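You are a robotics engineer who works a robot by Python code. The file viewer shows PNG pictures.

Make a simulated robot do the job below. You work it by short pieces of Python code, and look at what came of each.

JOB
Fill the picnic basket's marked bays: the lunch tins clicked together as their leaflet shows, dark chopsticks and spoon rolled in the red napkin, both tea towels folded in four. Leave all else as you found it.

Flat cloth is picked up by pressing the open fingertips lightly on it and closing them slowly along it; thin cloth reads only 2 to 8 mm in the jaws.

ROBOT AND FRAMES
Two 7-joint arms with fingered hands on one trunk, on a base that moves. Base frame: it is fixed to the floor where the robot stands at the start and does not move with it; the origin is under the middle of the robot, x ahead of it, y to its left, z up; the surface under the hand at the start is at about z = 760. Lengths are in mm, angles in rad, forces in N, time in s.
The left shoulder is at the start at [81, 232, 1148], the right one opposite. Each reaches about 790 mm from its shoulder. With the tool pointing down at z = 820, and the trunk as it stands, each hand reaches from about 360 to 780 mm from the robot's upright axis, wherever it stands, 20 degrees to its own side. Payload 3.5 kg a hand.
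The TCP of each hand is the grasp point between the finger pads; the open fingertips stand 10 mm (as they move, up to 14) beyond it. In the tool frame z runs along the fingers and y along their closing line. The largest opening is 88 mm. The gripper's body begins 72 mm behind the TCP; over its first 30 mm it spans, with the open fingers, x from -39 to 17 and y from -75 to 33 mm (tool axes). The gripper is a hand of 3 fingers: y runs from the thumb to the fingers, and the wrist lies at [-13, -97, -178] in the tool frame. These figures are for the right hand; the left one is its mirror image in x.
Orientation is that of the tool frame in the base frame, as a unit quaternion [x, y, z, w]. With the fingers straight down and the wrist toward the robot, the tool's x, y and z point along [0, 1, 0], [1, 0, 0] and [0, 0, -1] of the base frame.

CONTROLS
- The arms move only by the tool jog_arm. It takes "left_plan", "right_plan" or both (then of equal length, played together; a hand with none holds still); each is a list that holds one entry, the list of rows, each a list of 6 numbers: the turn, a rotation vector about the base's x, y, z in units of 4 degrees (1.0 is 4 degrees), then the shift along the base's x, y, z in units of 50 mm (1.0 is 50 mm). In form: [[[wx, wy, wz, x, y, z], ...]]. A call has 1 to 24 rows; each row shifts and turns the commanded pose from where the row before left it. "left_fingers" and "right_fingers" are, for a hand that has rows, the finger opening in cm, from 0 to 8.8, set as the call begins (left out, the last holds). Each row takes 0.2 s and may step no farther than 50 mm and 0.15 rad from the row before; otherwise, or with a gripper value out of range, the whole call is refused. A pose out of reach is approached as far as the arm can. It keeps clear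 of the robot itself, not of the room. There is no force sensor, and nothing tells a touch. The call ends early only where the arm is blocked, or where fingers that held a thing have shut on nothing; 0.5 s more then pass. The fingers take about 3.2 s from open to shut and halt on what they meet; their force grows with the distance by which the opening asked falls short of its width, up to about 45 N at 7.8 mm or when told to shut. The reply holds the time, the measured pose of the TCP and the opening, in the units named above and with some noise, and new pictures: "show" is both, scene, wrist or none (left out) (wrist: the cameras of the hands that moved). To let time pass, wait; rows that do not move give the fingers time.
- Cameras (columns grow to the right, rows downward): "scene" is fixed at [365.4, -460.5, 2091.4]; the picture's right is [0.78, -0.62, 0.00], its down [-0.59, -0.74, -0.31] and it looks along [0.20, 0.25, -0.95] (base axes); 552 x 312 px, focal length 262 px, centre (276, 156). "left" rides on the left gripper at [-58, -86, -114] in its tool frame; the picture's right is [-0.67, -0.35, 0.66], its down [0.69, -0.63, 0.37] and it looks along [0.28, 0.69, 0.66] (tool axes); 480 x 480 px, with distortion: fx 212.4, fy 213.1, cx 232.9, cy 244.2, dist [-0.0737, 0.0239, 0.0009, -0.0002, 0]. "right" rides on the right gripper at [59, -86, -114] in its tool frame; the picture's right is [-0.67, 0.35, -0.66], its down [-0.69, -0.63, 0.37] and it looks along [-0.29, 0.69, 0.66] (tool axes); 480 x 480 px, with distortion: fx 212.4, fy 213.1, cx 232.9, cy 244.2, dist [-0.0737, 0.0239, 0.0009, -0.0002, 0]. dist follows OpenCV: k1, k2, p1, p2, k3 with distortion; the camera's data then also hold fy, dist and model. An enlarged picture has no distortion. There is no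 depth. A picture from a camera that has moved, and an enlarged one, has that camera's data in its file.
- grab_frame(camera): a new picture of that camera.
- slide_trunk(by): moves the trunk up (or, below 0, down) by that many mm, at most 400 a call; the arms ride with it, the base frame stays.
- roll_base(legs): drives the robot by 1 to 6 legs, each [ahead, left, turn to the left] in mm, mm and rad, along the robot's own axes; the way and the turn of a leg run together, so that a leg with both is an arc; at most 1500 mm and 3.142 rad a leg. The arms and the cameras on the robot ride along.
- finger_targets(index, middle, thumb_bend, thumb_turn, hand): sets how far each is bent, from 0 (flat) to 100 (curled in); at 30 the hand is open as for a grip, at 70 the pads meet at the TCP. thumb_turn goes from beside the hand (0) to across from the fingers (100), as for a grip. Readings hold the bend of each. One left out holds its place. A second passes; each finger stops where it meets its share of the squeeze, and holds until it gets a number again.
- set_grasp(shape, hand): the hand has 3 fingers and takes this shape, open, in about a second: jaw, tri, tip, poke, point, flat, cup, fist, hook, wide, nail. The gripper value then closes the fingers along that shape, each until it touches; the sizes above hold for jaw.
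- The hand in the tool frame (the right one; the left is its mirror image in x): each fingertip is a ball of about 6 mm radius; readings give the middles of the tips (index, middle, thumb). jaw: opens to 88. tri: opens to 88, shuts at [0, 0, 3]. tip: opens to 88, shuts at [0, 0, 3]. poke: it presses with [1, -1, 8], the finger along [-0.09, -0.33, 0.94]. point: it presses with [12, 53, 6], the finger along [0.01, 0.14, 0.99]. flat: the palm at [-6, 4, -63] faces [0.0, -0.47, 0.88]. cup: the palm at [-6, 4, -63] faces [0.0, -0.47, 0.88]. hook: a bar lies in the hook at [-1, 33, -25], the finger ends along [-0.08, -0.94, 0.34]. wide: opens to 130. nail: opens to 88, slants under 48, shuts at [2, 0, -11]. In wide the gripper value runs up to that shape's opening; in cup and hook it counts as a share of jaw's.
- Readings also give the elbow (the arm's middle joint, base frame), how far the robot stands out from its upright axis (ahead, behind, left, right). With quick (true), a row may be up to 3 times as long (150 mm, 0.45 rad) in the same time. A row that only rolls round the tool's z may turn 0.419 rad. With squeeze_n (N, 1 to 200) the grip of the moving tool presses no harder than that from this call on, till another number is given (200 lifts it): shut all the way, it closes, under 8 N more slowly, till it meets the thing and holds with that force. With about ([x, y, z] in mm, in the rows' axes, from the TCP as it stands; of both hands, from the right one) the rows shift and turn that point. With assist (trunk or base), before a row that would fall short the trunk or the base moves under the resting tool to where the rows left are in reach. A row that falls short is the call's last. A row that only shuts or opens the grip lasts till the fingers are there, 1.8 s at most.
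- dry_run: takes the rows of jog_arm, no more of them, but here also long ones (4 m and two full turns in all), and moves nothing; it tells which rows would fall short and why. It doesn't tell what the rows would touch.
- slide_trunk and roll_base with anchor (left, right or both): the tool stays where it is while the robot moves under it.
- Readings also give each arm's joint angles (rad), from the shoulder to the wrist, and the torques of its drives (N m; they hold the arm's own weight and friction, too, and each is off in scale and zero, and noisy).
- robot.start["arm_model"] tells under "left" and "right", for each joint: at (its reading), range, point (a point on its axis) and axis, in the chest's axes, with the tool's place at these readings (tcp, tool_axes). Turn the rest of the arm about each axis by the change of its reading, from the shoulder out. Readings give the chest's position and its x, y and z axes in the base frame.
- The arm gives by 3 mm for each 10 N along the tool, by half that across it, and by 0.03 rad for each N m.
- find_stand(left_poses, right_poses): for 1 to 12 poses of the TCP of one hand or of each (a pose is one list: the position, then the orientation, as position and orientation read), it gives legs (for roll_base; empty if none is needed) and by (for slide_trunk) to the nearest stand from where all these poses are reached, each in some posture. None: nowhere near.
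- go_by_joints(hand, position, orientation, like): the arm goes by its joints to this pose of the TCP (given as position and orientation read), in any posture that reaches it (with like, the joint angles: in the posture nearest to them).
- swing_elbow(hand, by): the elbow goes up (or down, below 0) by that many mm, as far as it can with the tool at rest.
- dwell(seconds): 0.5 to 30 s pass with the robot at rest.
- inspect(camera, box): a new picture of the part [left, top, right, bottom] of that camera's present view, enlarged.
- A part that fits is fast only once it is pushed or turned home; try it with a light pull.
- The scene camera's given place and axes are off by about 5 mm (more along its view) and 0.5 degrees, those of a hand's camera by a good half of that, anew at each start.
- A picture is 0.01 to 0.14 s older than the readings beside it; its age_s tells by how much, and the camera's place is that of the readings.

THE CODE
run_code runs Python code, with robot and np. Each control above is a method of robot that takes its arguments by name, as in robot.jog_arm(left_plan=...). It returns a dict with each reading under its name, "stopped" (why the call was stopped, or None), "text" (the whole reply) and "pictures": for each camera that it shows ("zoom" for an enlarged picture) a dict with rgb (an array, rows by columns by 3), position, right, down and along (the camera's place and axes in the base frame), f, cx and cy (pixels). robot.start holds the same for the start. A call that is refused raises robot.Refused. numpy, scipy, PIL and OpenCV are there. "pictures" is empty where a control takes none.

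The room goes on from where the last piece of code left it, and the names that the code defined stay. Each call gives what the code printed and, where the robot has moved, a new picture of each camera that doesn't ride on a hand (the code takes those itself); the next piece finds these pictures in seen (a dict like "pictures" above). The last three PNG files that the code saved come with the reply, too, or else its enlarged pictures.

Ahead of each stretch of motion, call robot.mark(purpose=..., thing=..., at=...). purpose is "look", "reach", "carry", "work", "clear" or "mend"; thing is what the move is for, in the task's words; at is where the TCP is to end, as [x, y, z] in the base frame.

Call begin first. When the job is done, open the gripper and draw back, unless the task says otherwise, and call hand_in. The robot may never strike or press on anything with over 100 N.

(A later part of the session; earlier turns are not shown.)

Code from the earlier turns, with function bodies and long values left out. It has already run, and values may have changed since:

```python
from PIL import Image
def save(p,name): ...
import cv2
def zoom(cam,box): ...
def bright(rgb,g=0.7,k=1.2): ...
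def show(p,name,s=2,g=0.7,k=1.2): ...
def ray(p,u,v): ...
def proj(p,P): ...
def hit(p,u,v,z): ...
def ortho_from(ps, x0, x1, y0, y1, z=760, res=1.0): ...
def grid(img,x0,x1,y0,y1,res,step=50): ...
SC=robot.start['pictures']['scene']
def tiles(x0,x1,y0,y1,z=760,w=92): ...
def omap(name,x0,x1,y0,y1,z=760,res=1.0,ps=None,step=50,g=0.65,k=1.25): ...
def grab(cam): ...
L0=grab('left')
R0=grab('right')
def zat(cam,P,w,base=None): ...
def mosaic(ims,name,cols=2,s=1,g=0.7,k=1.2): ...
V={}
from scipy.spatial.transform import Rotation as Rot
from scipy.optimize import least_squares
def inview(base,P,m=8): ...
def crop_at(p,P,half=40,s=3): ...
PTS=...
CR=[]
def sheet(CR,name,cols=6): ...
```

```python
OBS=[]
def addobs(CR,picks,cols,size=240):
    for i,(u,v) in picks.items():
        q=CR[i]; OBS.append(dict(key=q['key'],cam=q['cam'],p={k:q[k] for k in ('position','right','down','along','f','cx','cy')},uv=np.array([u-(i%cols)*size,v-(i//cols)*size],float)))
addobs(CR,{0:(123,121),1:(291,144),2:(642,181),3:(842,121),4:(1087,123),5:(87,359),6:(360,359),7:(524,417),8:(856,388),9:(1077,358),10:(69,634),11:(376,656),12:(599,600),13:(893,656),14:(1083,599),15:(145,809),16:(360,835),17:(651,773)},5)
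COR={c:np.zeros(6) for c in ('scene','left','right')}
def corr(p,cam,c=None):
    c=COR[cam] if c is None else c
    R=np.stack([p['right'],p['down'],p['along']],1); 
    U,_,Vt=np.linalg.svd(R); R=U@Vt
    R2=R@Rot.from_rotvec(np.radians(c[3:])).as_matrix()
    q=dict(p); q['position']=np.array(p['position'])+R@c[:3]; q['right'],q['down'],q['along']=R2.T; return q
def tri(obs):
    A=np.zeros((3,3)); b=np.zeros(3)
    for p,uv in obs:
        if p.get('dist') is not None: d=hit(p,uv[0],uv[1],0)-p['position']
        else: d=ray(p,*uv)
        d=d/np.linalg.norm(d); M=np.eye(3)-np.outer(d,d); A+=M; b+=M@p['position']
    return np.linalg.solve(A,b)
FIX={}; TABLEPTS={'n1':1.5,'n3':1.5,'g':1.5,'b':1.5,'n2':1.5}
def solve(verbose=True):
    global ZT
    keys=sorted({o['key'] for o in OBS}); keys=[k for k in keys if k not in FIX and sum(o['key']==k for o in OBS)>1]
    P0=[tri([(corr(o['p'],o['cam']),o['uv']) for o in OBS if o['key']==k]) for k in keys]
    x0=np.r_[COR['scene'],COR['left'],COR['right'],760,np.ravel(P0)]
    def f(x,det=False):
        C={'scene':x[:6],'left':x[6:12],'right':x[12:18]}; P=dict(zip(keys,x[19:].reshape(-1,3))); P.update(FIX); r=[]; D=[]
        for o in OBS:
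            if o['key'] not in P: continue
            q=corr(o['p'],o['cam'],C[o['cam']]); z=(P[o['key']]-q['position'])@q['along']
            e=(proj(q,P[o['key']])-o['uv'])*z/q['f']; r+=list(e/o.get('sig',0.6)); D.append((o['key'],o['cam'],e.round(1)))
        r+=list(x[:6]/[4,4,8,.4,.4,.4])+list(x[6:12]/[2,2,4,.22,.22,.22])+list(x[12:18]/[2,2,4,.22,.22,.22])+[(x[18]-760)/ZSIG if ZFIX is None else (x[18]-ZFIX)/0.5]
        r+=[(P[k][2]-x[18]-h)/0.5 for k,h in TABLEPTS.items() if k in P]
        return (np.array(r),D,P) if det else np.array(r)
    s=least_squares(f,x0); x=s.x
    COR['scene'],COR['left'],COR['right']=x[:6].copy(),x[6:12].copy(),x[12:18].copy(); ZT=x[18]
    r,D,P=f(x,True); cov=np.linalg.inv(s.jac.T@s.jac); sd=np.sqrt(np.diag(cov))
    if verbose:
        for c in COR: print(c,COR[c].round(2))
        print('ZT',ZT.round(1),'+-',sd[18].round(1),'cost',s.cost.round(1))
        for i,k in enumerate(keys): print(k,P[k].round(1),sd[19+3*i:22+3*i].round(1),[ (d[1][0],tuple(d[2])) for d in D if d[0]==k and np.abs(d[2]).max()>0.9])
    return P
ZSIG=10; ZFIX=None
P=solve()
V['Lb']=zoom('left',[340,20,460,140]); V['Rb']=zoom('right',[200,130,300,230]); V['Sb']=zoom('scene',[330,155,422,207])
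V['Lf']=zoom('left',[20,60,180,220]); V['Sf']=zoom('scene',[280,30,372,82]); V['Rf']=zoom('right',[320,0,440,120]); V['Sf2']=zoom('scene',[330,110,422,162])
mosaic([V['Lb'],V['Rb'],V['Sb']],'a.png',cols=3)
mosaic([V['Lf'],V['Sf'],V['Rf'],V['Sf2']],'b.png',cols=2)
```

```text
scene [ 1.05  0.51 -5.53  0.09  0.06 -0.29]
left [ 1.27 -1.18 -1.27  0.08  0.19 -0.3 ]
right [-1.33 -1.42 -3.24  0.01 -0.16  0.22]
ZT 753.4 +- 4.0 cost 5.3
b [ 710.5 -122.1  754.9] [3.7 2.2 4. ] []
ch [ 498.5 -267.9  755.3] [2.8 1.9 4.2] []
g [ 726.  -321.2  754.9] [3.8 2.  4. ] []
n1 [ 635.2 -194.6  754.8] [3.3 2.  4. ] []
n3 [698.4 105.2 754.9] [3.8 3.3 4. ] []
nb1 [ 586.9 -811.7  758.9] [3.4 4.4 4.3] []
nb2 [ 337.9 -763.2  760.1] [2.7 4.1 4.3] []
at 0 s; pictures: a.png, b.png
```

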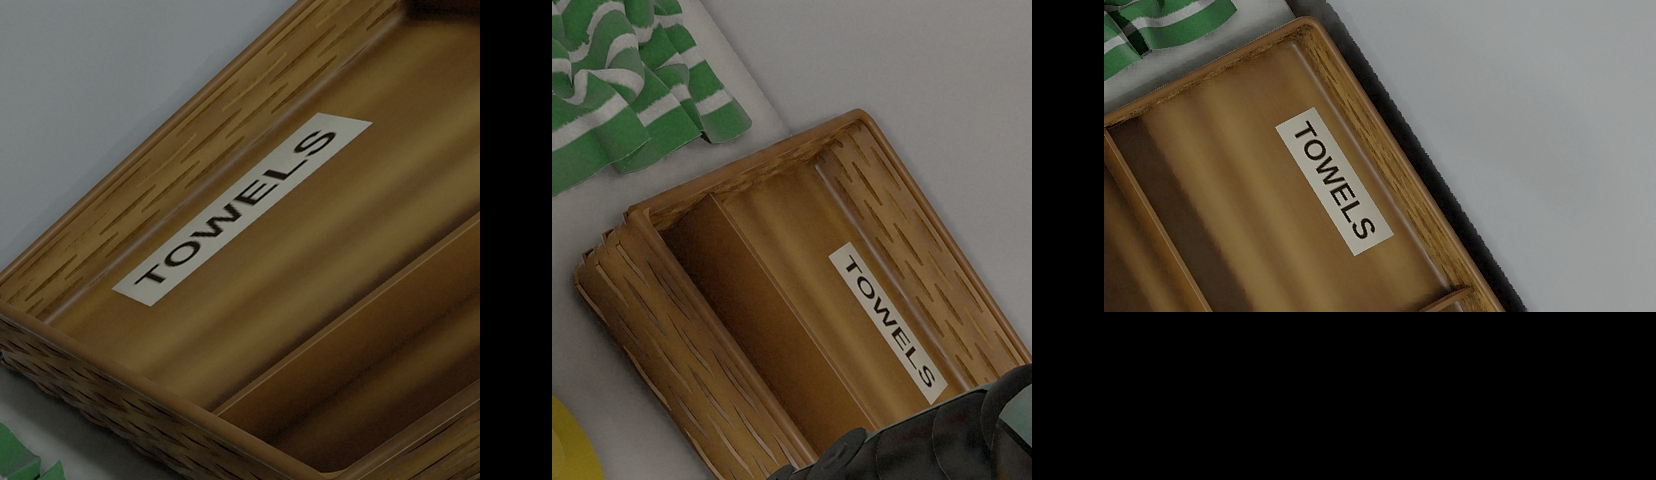

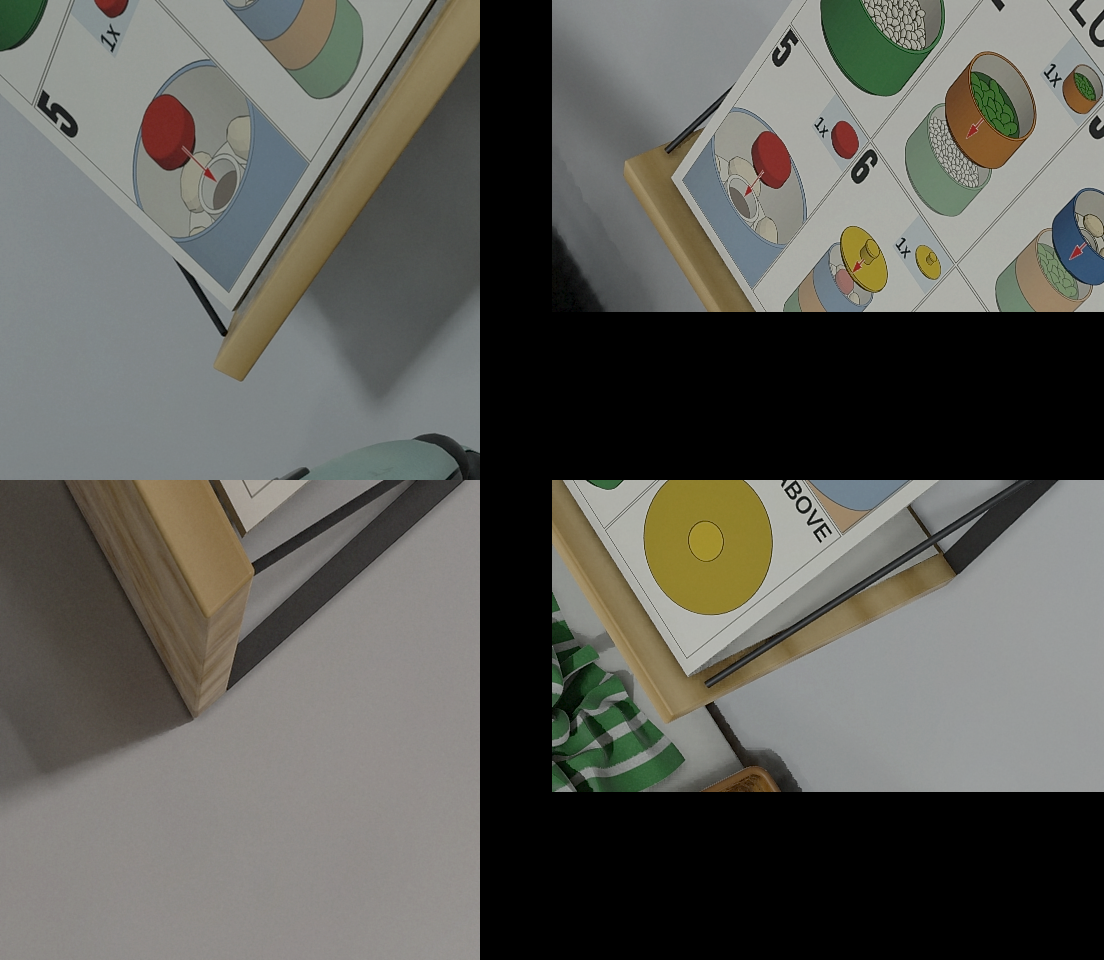

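```python
def ob(key,cam,p,u,v,sig=0.8):
    OBS.append(dict(key=key,cam=cam,p={k:p[k] for k in ('position','right','down','along','f','cx','cy')},uv=np.array([u,v],float),sig=sig))
# label corners: tl,bl,br,tr (as read)
ob('l_tl','left',V['Lb'],112,290); ob('l_bl','left',V['Lb'],149,306); ob('l_br','left',V['Lb'],372,123); ob('l_tr','left',V['Lb'],320,113)
ob('l_tl','right',V['Rb'],849-552,242); ob('l_bl','right',V['Rb'],829-552,256); ob('l_br','right',V['Rb'],931-552,404)
ob('l_tl','scene',V['Sb'],1313-1104,107); ob('l_bl','scene',V['Sb'],1275-1104,126); ob('l_br','scene',V['Sb'],1355-1104,256); ob('l_tr','scene',V['Sb'],1394-1104,236)
ob('lf_bl','left',V['Lf'],231,309); ob('lf_bl','scene',V['Sf'],672-552,177)
ob('lf_br','right',V['Rf'],245,533-480); ob('lf_br','scene',V['Sf2'],688-552,675-480)
P=solve()
def T(*obs): return tri([(corr(p,c),np.array(uv,float)) for c,p,uv in obs]).round(1)
print('shelf right front top',T(('right',V['Rf'],(252,575-480)),('scene',V['Sf2'],(670-552,720-480))))
print('shelf right front bottom',T(('right',V['Rf'],(208,618-480)),('scene',V['Sf2'],(668-552,722-480))))
print('shelf left front top',T(('left',V['Lf'],(215,368)),('scene',V['Sf'],(626-552,160))))
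print('basket back left top',T(('right',V['Rb'],(861-552,113)),('scene',V['Sb'],(1310-1104,19))))
print('divider T',T(('left',V['Lb'],(215,412)),('scene',V['Sb'],(1107-1104,128))))
```

```text
scene [-0.68 -1.38 -3.79 -0.    0.13 -0.37]
left [ 1.2  -1.13 -1.17  0.1   0.25 -0.33]
right [-0.89 -0.89 -2.09  0.07 -0.27  0.36]
ZT 754.1 +- 3.9 cost 8.1
b [ 710.  -122.6  755.6] [3.7 2.2 3.9] []
ch [ 498.6 -268.1  755.9] [2.8 1.9 4.2] []
g [ 725.6 -321.3  755.6] [3.7 2.  3.9] []
l_bl [ 915.1 -467.9  760.1] [4.9 2.7 4.2] []
l_br [ 890.4 -591.7  759.2] [4.8 3.2 4.2] []
l_tl [ 953.5 -475.8  759.2] [5.2 2.8 4.2] []
l_tr [ 929.1 -600.7  758. ] [5.1 3.4 4.3] []
lf_bl [ 904.3   57.7 1167.2] [4.5 2.9 2.7] []
lf_br [ 822.6 -355.7 1163.1] [3.9 2.  2.4] []
n1 [ 634.9 -195.   755.5] [3.2 1.9 3.9] []
n3 [697.7 104.2 755.7] [3.7 3.3 3.9] []
nb1 [ 587.9 -812.3  756.3] [3.3 4.3 3.9] []
nb2 [ 338.5 -763.8  757.6] [2.7 4.  4. ] []
shelf right front top [ 796.  -369.7 1156.1]
shelf right front bottom [ 801.  -369.2 1140.8]
shelf left front top [ 892.1   94.1 1159.2]
basket back left top [ 983.3 -416.4  811.3]
divider T [ 781.4 -382.9  803. ]
at 0 s; pictures: none, as the robot has not moved
```

```python
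def circ(c,r,n=90):
    a=np.linspace(0,2*np.pi,n,endpoint=False); return np.stack([c[0]+r*np.cos(a),c[1]+r*np.sin(a),np.full(n,c[2])],1)
def fitc(obs,init,zfix=None,rfix=None):
    # obs: list of (cam,p,[(u,v)...]) points on one horizontal circle
    Q=[(corr(p,c),uv) for c,p,uv in obs]
    def f(x):
        r=[]
        for q,uvs in Q:
            for u,v in uvs:
                h=hit(q,u,v,x[2]); r.append(np.hypot(*(h[:2]-x[:2]))-x[3])
        if zfix is not None: r.append((x[2]-zfix)*10)
        if rfix is not None: r.append((x[3]-rfix)*10)
        return r
    s=least_squares(f,init); return s.x.round(1),np.abs(s.fun).max().round(1)
def m(pts,ox,oy,s=1.3): return [((u-ox+0.5)/s-0.5,(v-oy+0.5)/s-0.5) for u,v in pts]
print('orange',fitc([('right',V['R0_or'],m([(61,280),(300,113),(592,320),(340,497),(150,153),(480,160),(120,412),(540,437)],0,0)),('scene',V['S_or'],m([(232,188),(370,51),(505,190),(368,321)],0,0))],[400,-285,810,55]))
print('blue',fitc([('right',V['R0_bl'],m([(785,330),(990,86),(1168,240),(965,533),(860,147),(850,490)],624,0)),('scene',V['S_bl'],m([(1222,208),(1085,351),(1140,69),(975,300),(1180,310)],718,0))],[380,-455,810,55]))
print('green',fitc([('right',V['R0_gr'],m([(211,1010),(390,714),(523,940),(500,1098),(250,1190),(280,775)],0,624)),('scene',V['S_gr'],m([(228,615),(368,459),(521,622),(378,781)],0,406))],[318,-595,810,55]))
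print('lid',fitc([('right',V['R0_lid'],m([(890,756),(1135,1000),(1050,842),(746,890),(990,1150)],624,624)),('scene',V['S_lid'],m([(955,603),(1086,471),(1217,604),(1087,736)],718,406))],[555,-392,770,55]))
print('knob',fitc([('right',V['R0_lid'],m([(955,893),(995,852),(1062,928),(1022,968)],624,624)),('scene',V['S_lid'],m([(1054,596),(1090,559),(1127,596),(1091,633)],718,406))],[555,-392,790,15]))
print('cup',fitc([('right',V['R0_cup'],m([(174,185),(203,159),(318,256),(290,280)],0,0)),('left',V['L0_cup'],m([(797,410),(885,336),(953,387),(858,464)],718,0)),('scene',V['S_cup'],m([(265,754),(317,704),(369,753),(317,803)],0,624))],[675,-170,780,20]))
print('cap',fitc([('right',V['R0_cup'],m([(371,448),(402,424),(494,508)],0,0)),('left',V['L0_cup'],m([(1082,230),(1187,154),(1266,208)],718,0)),('scene',V['S_cup'],m([(378,942),(430,891),(482,940)],0,624))],[665,-248,770,20]))
print('ring',fitc([('right',V['R0_bl'],m([(864,310),(948,221),(1021,300),(940,395)],624,0)),('scene',V['S_bl'],m([(1138,203),(1080,264),(1082,141),(1021,210)],718,0))],[380,-455,780,22]))
for n,key,pts,ox,oy in (('orange','R0_or',[(330,544),(200,518),(450,520)],0,0),('blue','R0_bl',[(728,340),(760,455),(750,240)],624,0),('green','R0_gr',[(123,990),(180,810),(150,1110)],0,624)):
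    print(n,[hit(corr(V[key],'right'),u,v,757).round(1) for u,v in m(pts,ox,oy)])
```

```text
orange (array([ 407.7, -286.2,  806.1,   55.6]), np.float64(1.7))
blue (array([ 385.8, -459.8,  807.7,   55.2]), np.float64(0.8))
green (array([ 325.2, -601.6,  809.2,   55.5]), np.float64(1.1))
lid (array([ 563. , -393.7,  763.2,   55.1]), np.float64(2.2))
knob (array([ 561.9, -394.4,  790. ,   15.3]), np.float64(0.7))
cup (array([ 679. , -170.5,  775.7,   19.2]), np.float64(0.3))
cap (array([ 668.1, -250.3,  768.3,   18.9]), np.float64(0.6))
ring (array([ 385.6, -459.5,  772.8,   23.6]), np.float64(0.5))
orange [array([ 366.7, -323. ,  757. ]), array([ 354. , -297.1,  757. ]), array([ 390.7, -339.8,  757. ])]
blue [array([ 351. , -418.7,  757. ]), array([ 333.9, -443.9,  757. ]), array([ 373.5, -406.4,  757. ])]
green [array([ 293.4, -561.4,  757. ]), array([ 334.3, -555.3,  757. ]), array([ 275.5, -583.9,  757. ])]
at 0 s; pictures: none, as the robot has not moved
```

```python
from scipy.spatial.transform import Slerp
R0m=np.array([[0,1,0],[1,0,0],[0,0,-1]],float).T
def Rd(yaw=0,pitch=0,roll=0):
    # yaw about z; pitch>0 tips the fingers away from the wrist (toward tool +y); roll about tool y
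    return Rot.from_euler('z',yaw,degrees=True)*Rot.from_euler('y',-pitch,degrees=True)*Rot.from_euler('x',roll,degrees=True)*Rot.from_matrix(R0m)
ST=robot.start
CMD={h:[np.array(ST[h+'_position'],float),Rot.from_quat(ST[h+'_orientation'])] for h in ('left','right')}
def meas(h,r=None):
    r=r or ST; return np.array(r[h+'_position'],float),Rot.from_quat(r[h+'_orientation'])
def sync(*hs):
    for h in hs or ('left','right'): CMD[h]=list(meas(h))
def _path(start,wps,blend,n=60):
    Ps=[start[0]]+[np.array(w[0],float) for w in wps]; Rs=[start[1]]
    for w in wps: Rs.append(w[1] if len(w)>1 and w[1] is not None else Rs[-1])
    K=len(wps); tau=np.linspace(0,K,K*n+1)
    P=np.stack([np.interp(tau,np.arange(K+1),np.array(Ps)[:,i]) for i in range(3)],1)
    R=Slerp(np.arange(K+1),Rot.concatenate(Rs))(tau)
    for k in range(1,K):
        b=blend[k-1] if np.ndim(blend) else blend
        l0=np.linalg.norm(Ps[k]-Ps[k-1]); l1=np.linalg.norm(Ps[k+1]-Ps[k])
        if b<=0 or l0<1e-6 or l1<1e-6: continue
        i0=k*n-int(min(b/l0,0.5)*n); i1=k*n+int(min(b/l1,0.5)*n)
        if i1-i0<3 or i0==k*n or i1==k*n: continue
        t=np.r_[np.linspace(0,.5,k*n-i0+1),np.linspace(.5,1,i1-k*n+1)[1:]][:,None]
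        P[i0:i1+1]=(1-t)**2*P[i0]+2*t*(1-t)*Ps[k]+t**2*P[i1]
    return tau,P,R
def plan(paths,v=40,w=0.12,blend=40,acc=0.45,start=None):
    start=start or CMD
    D={h:_path(start[h],wp,blend) for h,wp in paths.items()}
    tau=next(iter(D.values()))[0]; K=int(round(tau[-1]))
    vs=np.array(v if np.ndim(v) else [v]*K,float); seg=np.minimum(((tau[1:]+tau[:-1])/2).astype(int),K-1)
    # time per small step at the speed limits
    dt=np.zeros(len(tau)-1); dl=np.zeros(len(tau)-1)
    for h,(t,P,R) in D.items():
        d=np.linalg.norm(np.diff(P,axis=0),axis=1); a=(R[1:]*R[:-1].inv()).magnitude()
        dt=np.maximum(dt,np.maximum(d/vs[seg],a/w)); dl=np.maximum(dl,np.maximum(d,a*300))
    dl=np.maximum(dl,1e-6); dt=np.maximum(dt,1e-9); vm=dl/dt; A=acc*50
    vv=np.r_[0,np.minimum(vm[1:],vm[:-1]),0]
    for i in range(1,len(vv)): vv[i]=min(vv[i],np.sqrt(vv[i-1]**2+2*A*dl[i-1]))
    for i in range(len(vv)-2,-1,-1): vv[i]=min(vv[i],np.sqrt(vv[i+1]**2+2*A*dl[i]))
    dt=np.maximum(dt,dl/np.maximum((vv[1:]+vv[:-1])/2,1e-3)); Tm=np.r_[0,np.cumsum(dt)]
    N=max(1,int(np.ceil(Tm[-1]-0.05))); idx=np.interp(np.linspace(0,Tm[-1],N+1),Tm,np.arange(len(Tm)))
    out={}
    for h,(t,P,R) in D.items():
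        Pn=np.stack([np.interp(idx,np.arange(len(P)),P[:,i]) for i in range(3)],1); Rn=Slerp(np.arange(len(P)),R)(np.clip(idx,0,len(P)-1))
        out[h]=(np.c_[np.degrees((Rn[1:]*Rn[:-1].inv()).as_rotvec())/4,np.diff(Pn,axis=0)/50],Pn,Rn)
    return out
def status(hs=('left','right')):
    for h in hs:
        p,R=meas(h); e=p-CMD[h][0]; er=np.degrees((R*CMD[h][1].inv()).as_rotvec())
        print(h,'t',ST['t'],'pos',p,'err',e.round(1),'rot',er.round(1),'w',ST[h+'_grip_width'],'q',np.round(ST[h+'_joint angles'],2),'elb',ST[h+'_elbow'])
def upd(r):
    global ST
    ST=r
    if r.get('stopped'): print('STOPPED:',r['stopped'])
    return r
def go(left=None,right=None,lf=None,rf=None,pre=0,post=0,quiet=False,show=None,squeeze=None,assist=None,**kw):
    paths={h:w for h,w in (('left',left),('right',right)) if w is not None}
    pl=plan(paths,**kw); rows={h:np.r_[np.zeros((pre,6)),pl[h][0],np.zeros((post,6))] for h in pl}
    N=len(next(iter(rows.values()))); nch=-(-N//24); cuts=np.linspace(0,N,nch+1).astype(int)
    for a,b in zip(cuts[:-1],cuts[1:]):
        args={h+'_plan':[rows[h][a:b].round(5).tolist()] for h in rows}
        if a==0:
            if lf is not None: args['left_fingers']=lf/10
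            if rf is not None: args['right_fingers']=rf/10
            if squeeze is not None: args['squeeze_n']=squeeze
        if show and b==N: args['show']=show
        if assist: args['assist']=assist
        r=upd(robot.jog_arm(**args))
        if r.get('stopped'):
            print(r['text'][:600]); sync(*rows); status(rows); return r
    for h in pl: CMD[h]=[pl[h][1][-1],pl[h][2][-1]]
    if not quiet: print('rows',N); status(rows)
    return r
def grip(lf=None,rf=None,n=1,squeeze=None):
    args={}; hs=[]
    for h,f in (('left',lf),('right',rf)):
        if f is not None: args[h+'_plan']=[[[0]*6]*n]; args[h+'_fingers']=f/10; hs.append(h)
    if squeeze is not None: args['squeeze_n']=squeeze
    r=upd(robot.jog_arm(**args)); status(hs)
    for h in hs: print('  tips',r[h+'_fingertips'],'bend',r[h+'_bend'])
    return r
def dry(left=None,right=None,full=False):
    args={}
    for h,wps in (('left',left),('right',right)):
        if wps is None: continue
        p,R=CMD[h]; rows=[]
        for w in wps:
            R2=w[1] if len(w)>1 and w[1] is not None else R; p2=np.array(w[0],float)
            rows.append(np.r_[np.degrees((R2*R.inv()).as_rotvec())/4,(p2-p)/50].round(5).tolist()); p,R=p2,R2
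        args[h+'_plan']=[rows]
    r=robot.dry_run(**args); print(r['text'] if full else r['text'][:900]); return r
Y=Rd(0)
r=dry(right=[([408,-286,900],Y),([408,-286,785],),([408,-286,880],),([325,-601,880],),([325,-601,830],),([325,-601,1000],),([679,-170,900],),([679,-170,765],),([679,-170,960],),([325,-601,980],)],full=True)
print([k for k in r])
for yaw in (0,-11,-35):
    print(yaw,robot.find_stand(right_poses=[[820,-715,z]+list(Rd(yaw).as_quat()) for z in (930,1010)])['text'])
print(robot.find_stand(right_poses=[[865,-525,z]+list(Rd(-11).as_quat()) for z in (780,900)])['text'])
```

```text
every row is in reach
right fingertips at the last pose, as now bent (base frame): [[373.0, -595.0, 980.0], [374.0, -609.0, 979.0], [274.0, -600.0, 981.0]]
['stopped', 'text', 'every row is in reach', 'right fingertips at the last pose, as now bent (base frame)', 'pictures']
0 legs: [[150.0, -375.0, 0.0], [0.0, 0.0, 0.262]]
by: -100.0
-11 legs: [[150.0, -375.0, 0.0], [0.0, 0.0, 0.262]]
by: -100.0
-35 legs: [[150.0, -300.0, 0.0], [0.0, 0.0, 0.262]]
by: -100.0
legs: [[150.0, -225.0, 0.0], [0.0, 0.0, 0.262]]
by: -100.0
at 0 s; pictures: scene
```

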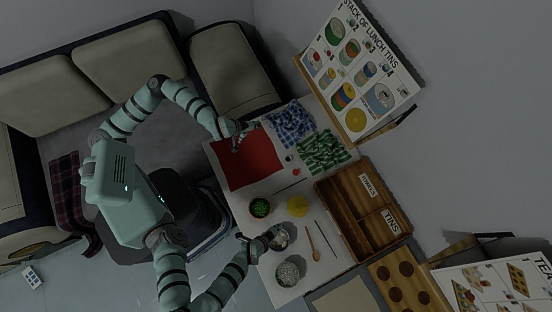

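```python
robot.mark(purpose='reach',thing='orange lunch tin',at=[408,-286,797])
r=upd(robot.set_grasp(shape='wide',hand='right')); print(r['right_fingertips'],r['right_bend'],r['right_grip_width'],r['right_position'])
r=go(right=[([405,-292,890],Rd(0)),([407.5,-286,845],)],blend=40)
R1=grab('right'); show(R1,'a.png',g=0.8,k=1.1)
V['R1_or']=zat('right',[408,-286,790],240,R1); show(V['R1_or'],'b.png')
```

```text
[[5.6, 70.0, -10.5], [-8.5, 69.9, -9.7], [-2.2, -69.8, -11.9]] [13.0, 16.0, 0.0, 100.0] 128.5 [372.4, -418.8, 970.3]
rows 7
right t 3.4 pos [ 406.6 -285.4  847.2] err [-0.9  0.6  2.2] rot [0.  0.2 0.2] w 128.9 q [ 0.6   1.51 -0.8   2.42  0.96 -1.29  1.68] elb [155.0, -529.0, 1103.0]
at 3 s; pictures: scene, a.png, b.png
```

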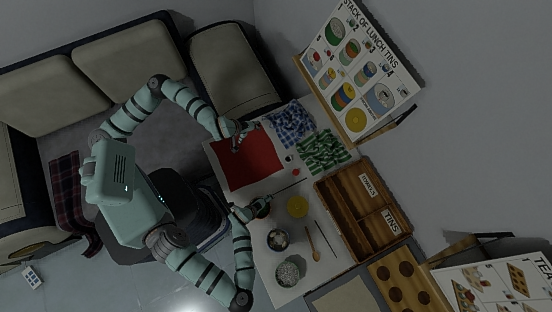

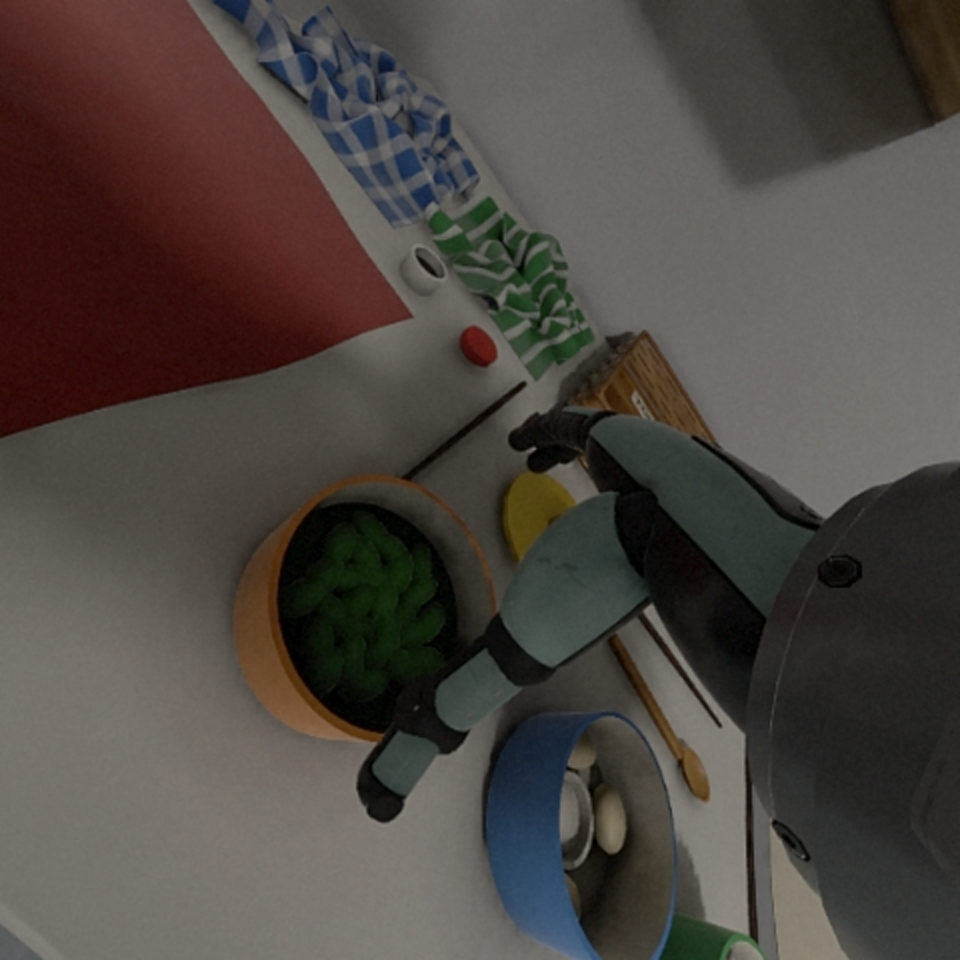

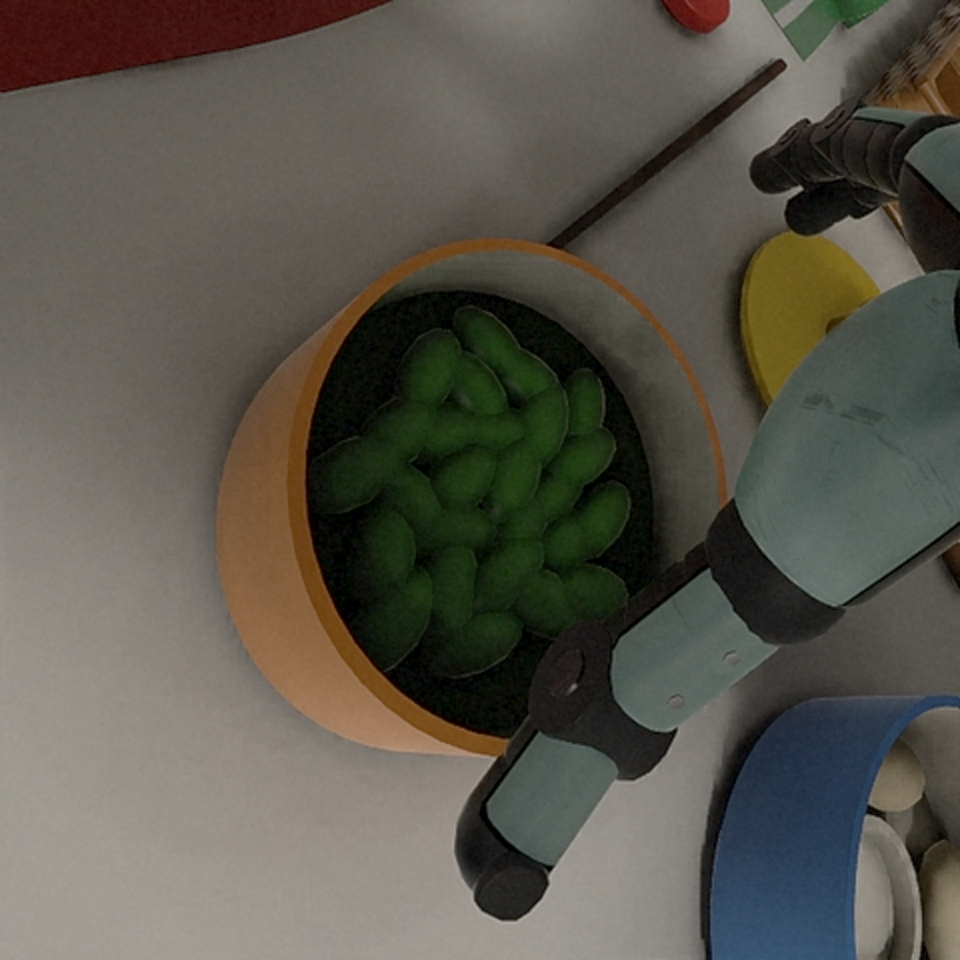

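```python
def crops(cam,base,keys,half=40,s=3,Pd=None):
    Pd=Pd or P; out=[]; b=corr(base,cam)
    for k in keys:
        if inview(b,Pd[k]):
            p=zat(cam,Pd[k],92 if cam=='scene' else 80,b); pc=corr(p,cam); uv=proj(pc,Pd[k]); Pq=p['position']+ray(p,*uv)*300
            q=crop_at(p,Pq,half,s); q['cam']=cam; q['key']=k; out.append(q)
    return out
CR=crops('right',R1,['n1','g','b','n2']); sheet(CR,'a.png',4)
print(robot.grab_frame(camera='right').keys())
oR1=m([(287,480),(495,238),(640,300),(725,490),(480,754),(350,665),(330,325)],0,0,2)
print('orange',fitc([('right',V['R1_or'],oR1),('right',V['R0_or'],m([(61,280),(300,113),(592,320),(340,497),(150,153),(480,160),(120,412),(540,437)],0,0))],[400,-285,810,55]))
```

```text
Traceback (most recent call last):
  File "code12", line 9, in <module>
    CR=crops('right',R1,['n1','g','b','n2']); sheet(CR,'a.png',4)
  File "code12", line 5, in crops
    if inview(b,Pd[k]):
                ~~^^^
KeyError: 'n2'
at 3 s; pictures: 098_zoom.png, 099_zoom.png, 100_zoom.png
```

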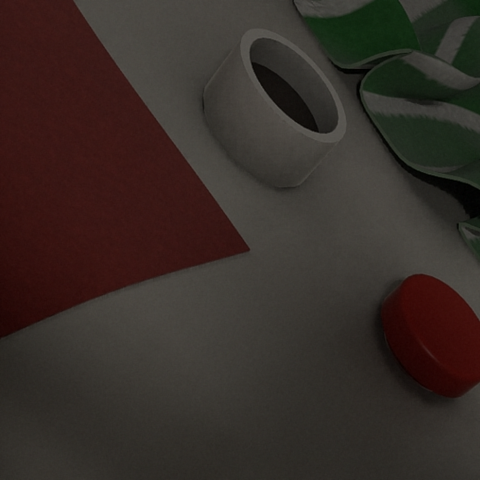

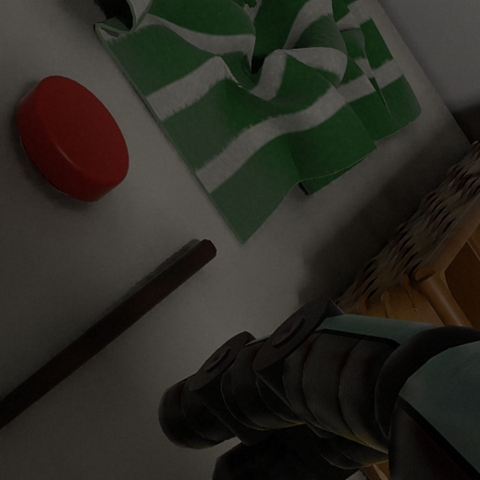

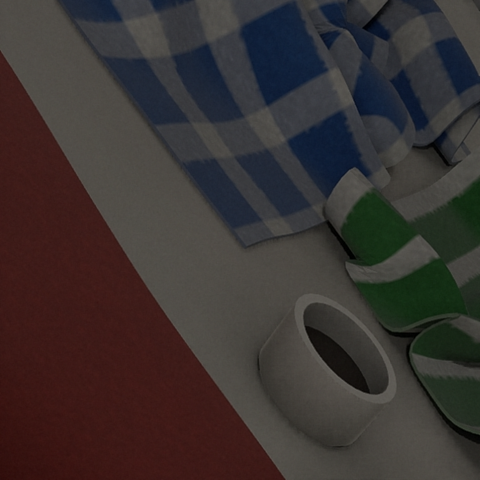

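```python
CR=crops('right',R1,['n1','g','b']); sheet(CR,'a.png',4)
oR1=m([(287,480),(495,238),(640,300),(725,490),(480,754),(350,665),(330,325)],0,0,2)
oR0=m([(61,280),(300,113),(592,320),(340,497),(150,153),(480,160),(120,412),(540,437)],0,0)
print('orange',fitc([('right',V['R1_or'],oR1),('right',V['R0_or'],oR0)],[400,-285,810,55]))
print('orange',fitc([('right',V['R1_or'],oR1)],[400,-285,810,55],rfix=55))
print([ (q['position'],q['along']) for q in CR], R1['position'],R1['along'])
```

```text
orange (array([ 406.2, -287.3,  809.3,   55.2]), np.float64(0.6))
orange (array([ 406.1, -287.2,  809.6,   55. ]), np.float64(0.4))
[(array([ 320.8, -227. ,  961.4]), array([ 0.6947, -0.2828, -0.6614])), (array([ 320.8, -227. ,  961.4]), array([ 0.6947, -0.2828, -0.6614])), (array([ 320.8, -227. ,  961.4]), array([ 0.6947, -0.2828, -0.6614]))] [ 320.8 -227.   961.4] [ 0.6947 -0.2828 -0.6614]
at 3 s; pictures: a.png
```

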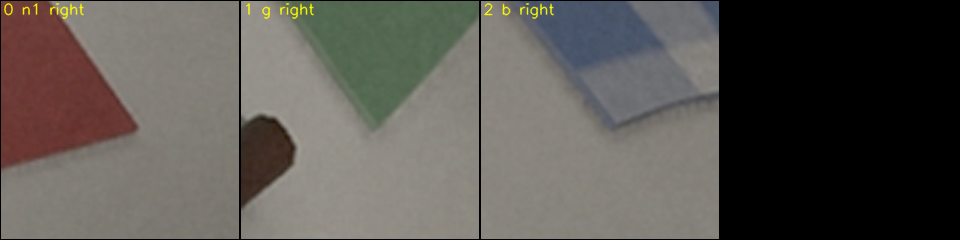

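```python
addobs(CR,{0:(138,127),1:(375,127),2:(614,125)},4)
P=solve()
oS=m([(232,188),(370,51),(505,190),(368,321)],0,0)
bR0=m([(785,330),(990,86),(1168,240),(965,533),(860,147),(850,490)],624,0); gR0=m([(211,1010),(390,714),(523,940),(500,1098),(250,1190),(280,775)],0,624)
def refit():
    print('orange',fitc([('right',V['R1_or'],oR1),('right',V['R0_or'],oR0)],[400,-285,810,55]),fitc([('right',V['R1_or'],oR1)],[400,-285,810,55],rfix=55),fitc([('scene',V['S_or'],oS)],[400,-285,810,55],zfix=809))
    print('blue',fitc([('right',V['R0_bl'],bR0)],[380,-455,810,55],rfix=55))
    print('green',fitc([('right',V['R0_gr'],gR0)],[318,-595,810,55],rfix=55))
refit()
```

```text
scene [-1.13 -1.56  2.04 -0.08  0.1  -0.37]
left [ 2.02 -1.47 -2.65  0.1   0.31 -0.36]
right [-1.01 -1.7  -2.95  0.05 -0.19  0.35]
ZT 757.8 +- 2.4 cost 9.1
b [ 706.7 -124.3  759.2] [2.7 1.8 2.4] []
ch [ 496.8 -268.6  759.7] [2.5 1.8 3. ] []
g [ 722.3 -321.5  759.3] [2.7 1.9 2.4] []
l_bl [ 910.2 -466.9  764. ] [3.3 2.4 2.8] []
l_br [ 885.8 -589.8  763.1] [3.3 2.7 2.8] []
l_tl [ 948.4 -474.7  763.1] [3.4 2.5 2.8] []
l_tr [ 924.2 -598.7  762. ] [3.4 2.8 3. ] []
lf_bl [ 900.    55.2 1167.4] [3.  2.1 2.6] []
lf_br [ 819.  -355.2 1163.9] [2.8 1.9 2.3] []
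n1 [ 632.2 -196.2  759.2] [2.5 1.7 2.4] []
n3 [694.4 100.8 759.3] [2.8 2.1 2.4] []
nb1 [ 585.9 -809.1  759.8] [2.9 3.3 3. ] []
nb2 [ 338.1 -761.2  760.5] [2.6 3.3 3.4] []
orange (array([ 406.3, -286.8,  809.9,   55.2]), np.float64(0.7)) (array([ 406. , -286.5,  810.6,   55. ]), np.float64(0.4)) (array([ 407. , -286.1,  809. ,   54.7]), np.float64(0.6))
blue (array([ 384.8, -458.9,  810.7,   55. ]), np.float64(0.5))
green (array([ 324.5, -598.6,  813. ,   55. ]), np.float64(1.2))
at 3 s; pictures: none, as the robot has not moved
```

```python
def tool_hit(p,cam,u,v,pose,x=0):
    q=corr(p,cam); 
    d=hit(q,u,v,q['position'][2]-100)-q['position']
    o=pose[1].inv().apply(q['position']-pose[0]); d=pose[1].inv().apply(d); return (o+d*(x-o[0])/d[0]).round(1)
pose=meas('right')
for n,(u,v),x in (('thumb tip',(511,885),-2),('thumb IP',(600,715),-2),('thumb MCP',(770,575),-2),('index tip',(772,172),5.6),('index DIP',(812,155),6),('index PIP',(850,140),7),('index MCP',(935,185),8),('mid tip',(805,215),-8.5)):
    print(n,tool_hit(V['R1_or'],'right',u/2,v/2,pose,x))
pose0=meas('right',robot.start)
for n,(u,v),x in (('thumb tip',(383,713),-.5),('thumb IP',(432,672),-.5),('thumb MCP',(505,632),-.5),('index tip',(485,480),5.5),('index DIP',(505,468),6),('index PIP',(530,460),7),('index MCP',(605,445),8)):
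    print(n,tool_hit(R0,'right',u/2,v/2,pose0,x))
show(zat('scene',[400,-286,900],60),'a.png')
```

```text
thumb tip [ -2.  -74.  -14.7]
thumb IP [ -2.  -54.6 -18.9]
thumb MCP [ -2.  -37.5 -43. ]
index tip [  5.6  68.5 -12.9]
index DIP [  6.   63.2 -27.1]
index PIP [  7.   56.5 -40.1]
index MCP [  8.   18.8 -65.9]
mid tip [ -8.5  68.7 -11.5]
thumb tip [ -0.5 -52.5   3.4]
thumb IP [ -0.5 -40.8 -12.6]
thumb MCP [ -0.5 -32.  -37.8]
index tip [ 5.5 48.   0.7]
index DIP [  6.   47.4 -12.3]
index PIP [  7.   39.6 -29.6]
index MCP [  8.   20.1 -65.9]
at 3 s; pictures: a.png
```

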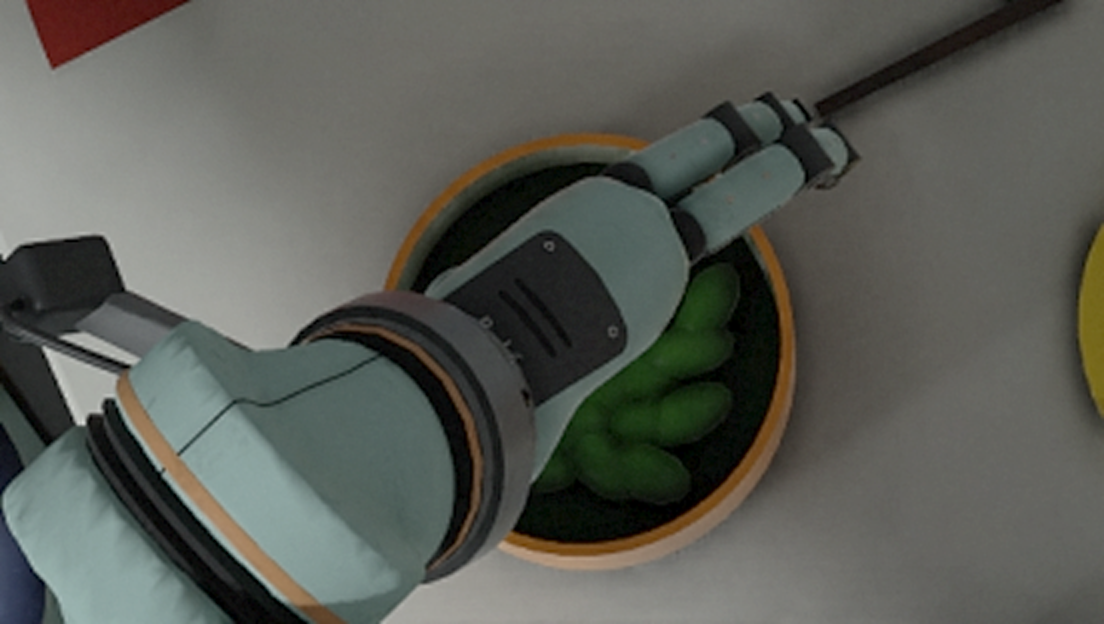

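```python
V['S_bl1']=zat('scene',[385,-459,795],60)
for n,a,b in (('bean far-left',(370,215),(485,340)),('bean far',(478,283),(585,400)),('bean far2',(470,322),(585,458)),('bean far3',(485,378),(600,520)),('bean mid',(318,316),(465,475))):
    print(n,T(('right',V['R0_or'],m([a],0,0)[0]),('right',V['R1_or'],m([b],0,0,2)[0])))
print('fill',fitc([('right',V['R0_or'],m([(300,175),(555,355),(460,215),(150,225)],0,0))],[406,-287,790,52],rfix=52))
print('blue floor',fitc([('right',V['R0_bl'],m([(930,130),(1030,150),(1100,230),(960,505)],624,0))],[385,-459,770,52],rfix=52))
show(V['S_bl1'],'a.png'); show(zat('right',[385,-459,790],140,R1),'b.png')
```

```text
bean far-left [ 434.2 -263.2  788.9]
bean far [ 440.1 -295.3  789.2]
bean far2 [ 427.6 -303.3  789.5]
bean far3 [ 419.1 -317.6  785.1]
bean mid [ 402.7 -278.5  788.6]
fill (array([ 409.1, -285.4,  778.6,   52. ]), np.float64(0.1))
blue floor (array([ 389.2, -464.5,  769.7,   52. ]), np.float64(0.7))
at 3 s; pictures: a.png, b.png
```

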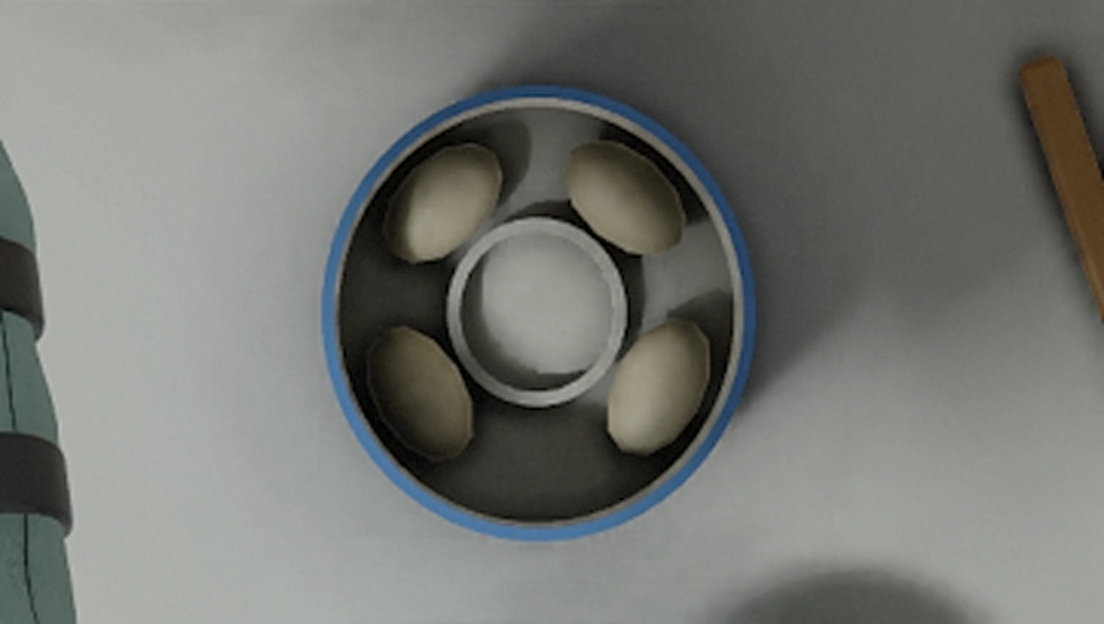

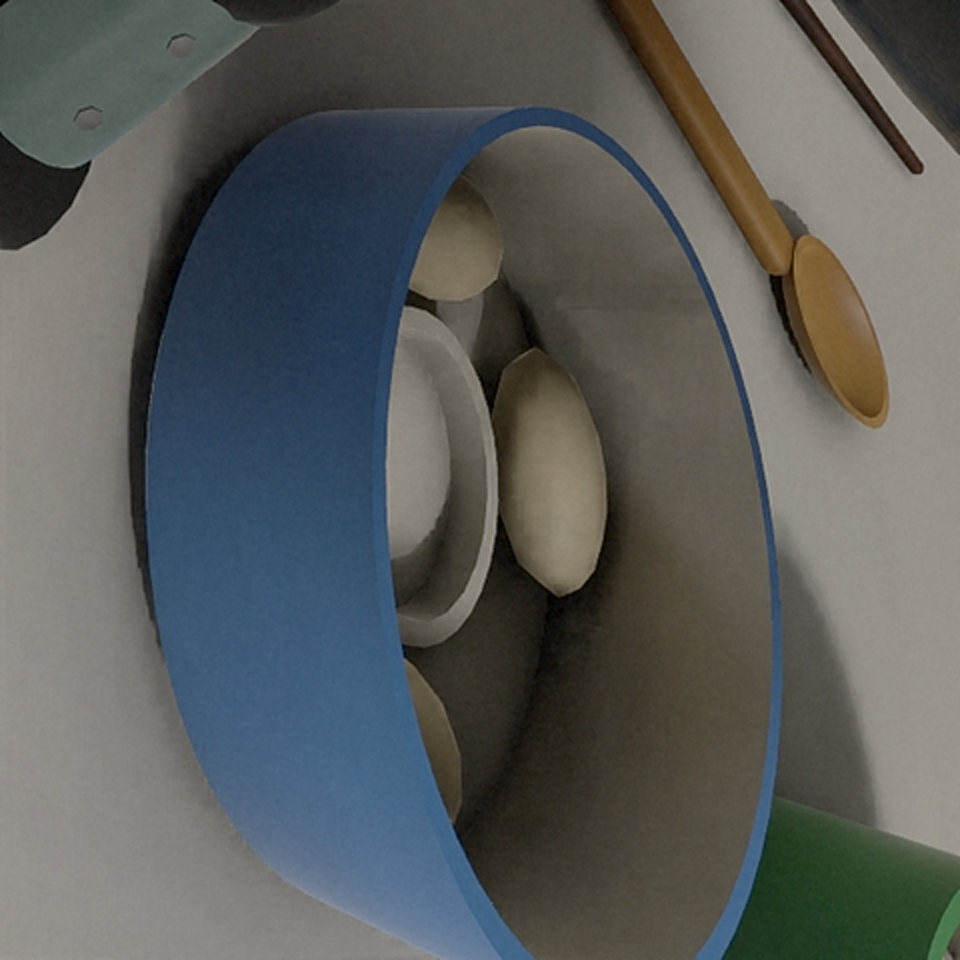

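```python
def uv(yaw): return np.array([np.cos(np.radians(yaw)),np.sin(np.radians(yaw)),0])
OR=np.array([406.2,-286.7,810.3]); YA=16
G=OR+53.5*uv(YA); G[2]=805.5
robot.mark(purpose='reach',thing='orange lunch tin',at=G.round().tolist())
r=go(right=[(G+[0,0,24],Rd(YA))],rf=18,v=5,w=0.02,post=2)
print(r['right_fingertips'],r['right_bend'])
R2=grab('right'); V['R2']=zat('right',G,200,R2); show(V['R2'],'a.png')
```

```text
rows 17
right t 6.9 pos [ 457.7 -271.4  831.1] err [0.1 0.6 1.6] rot [ 0.3 -0.  -0.1] w 18.6 q [ 0.72  1.42 -0.89  2.19  1.03 -1.02  1.19] elb [182.0, -518.0, 1086.0]
[[4.8, 14.1, 3.9], [-9.3, 15.0, 2.6], [0.6, -16.3, 1.8]] [62.0, 62.0, 62.0, 100.0]
at 7 s; pictures: scene, a.png
```

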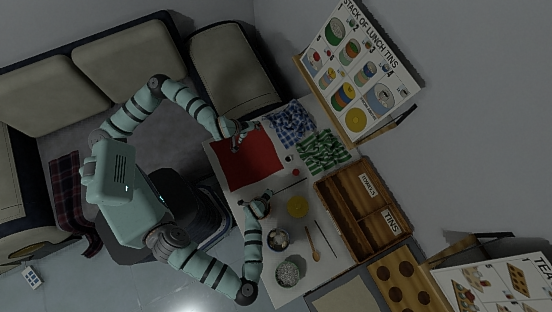

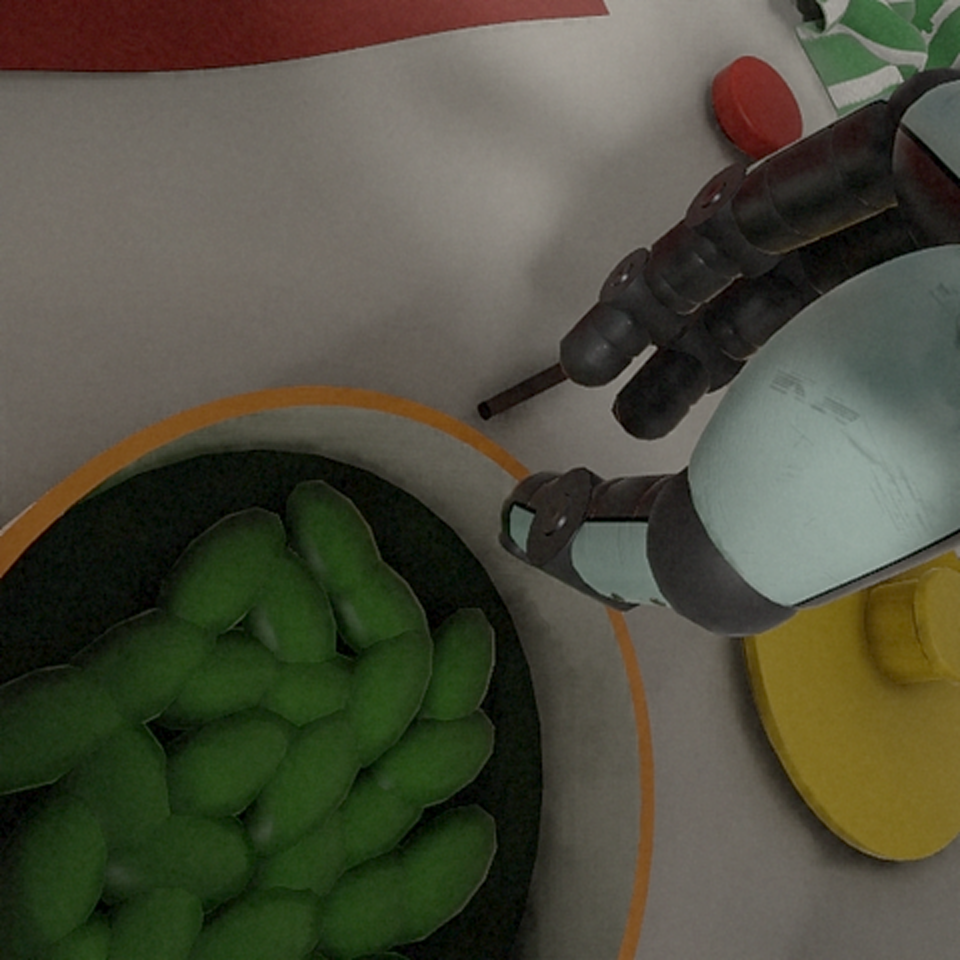

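```python
print(fitc([('right',V['R2'],m([(320,385),(100,460),(490,440),(654,790),(630,625),(640,940),(10,520)],0,0,2))],[400,-285,810,55],rfix=55))
G[2]=803
r=go(right=[(G,)],v=12)
r=grip(rf=0,squeeze=35)
def full(cam): return zoom(cam,[0,0,480,480])
V['o_held0']=zoom('right',[60,200,340,480]); pose_a=meas('right')
robot.mark(purpose='carry',thing='orange lunch tin',at=[376,-584,856])
r=go(right=[(G+[0,0,75],)],v=20)
V['o_held1']=zoom('right',[60,200,340,480]); pose_b=meas('right'); print(r['right_fingertips'],r['right_joint torques'])
show(V['o_held0'],'a.png'); show(V['o_held1'],'b.png')
```

```text
(array([ 405.6, -286.5,  811.4,   55. ]), np.float64(0.7))
rows 3
right t 8.0 pos [ 456.9 -271.2  804.6] err [-0.7  0.8  1.6] rot [ 0.3 -0.  -0.1] w 18.6 q [ 0.67  1.36 -0.9   2.14  0.95 -0.99  1.19] elb [181.0, -515.0, 1068.0]
right t 9.3 pos [ 457.6 -270.8  803.8] err [-0.   1.2  0.8] rot [ 0.3 -0.  -0.1] w 0.6 q [ 0.68  1.36 -0.9   2.14  0.95 -0.99  1.19] elb [182.0, -515.0, 1067.0]
  tips [[8.2, 2.0, 1.3], [-8.7, 2.2, 2.7], [0.3, -6.2, 1.1]] bend [71.0, 71.0, 68.0, 100.0]
rows 5
right t 11.3 pos [ 457.4 -271.   879.3] err [-0.2  1.   1.3] rot [ 0.2 -0.1 -0.1] w 0.0 q [ 0.8   1.5  -0.84  2.25  1.19 -1.07  1.18] elb [179.0, -522.0, 1117.0]
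[[5.0, 2.2, 2.1], [-10.1, 1.9, 2.9], [0.3, -6.2, 1.1]] [8.48, 6.72, 8.15, 1.41, -0.41, 0.19, 0.1]
at 11 s; pictures: scene, a.png, b.png
```

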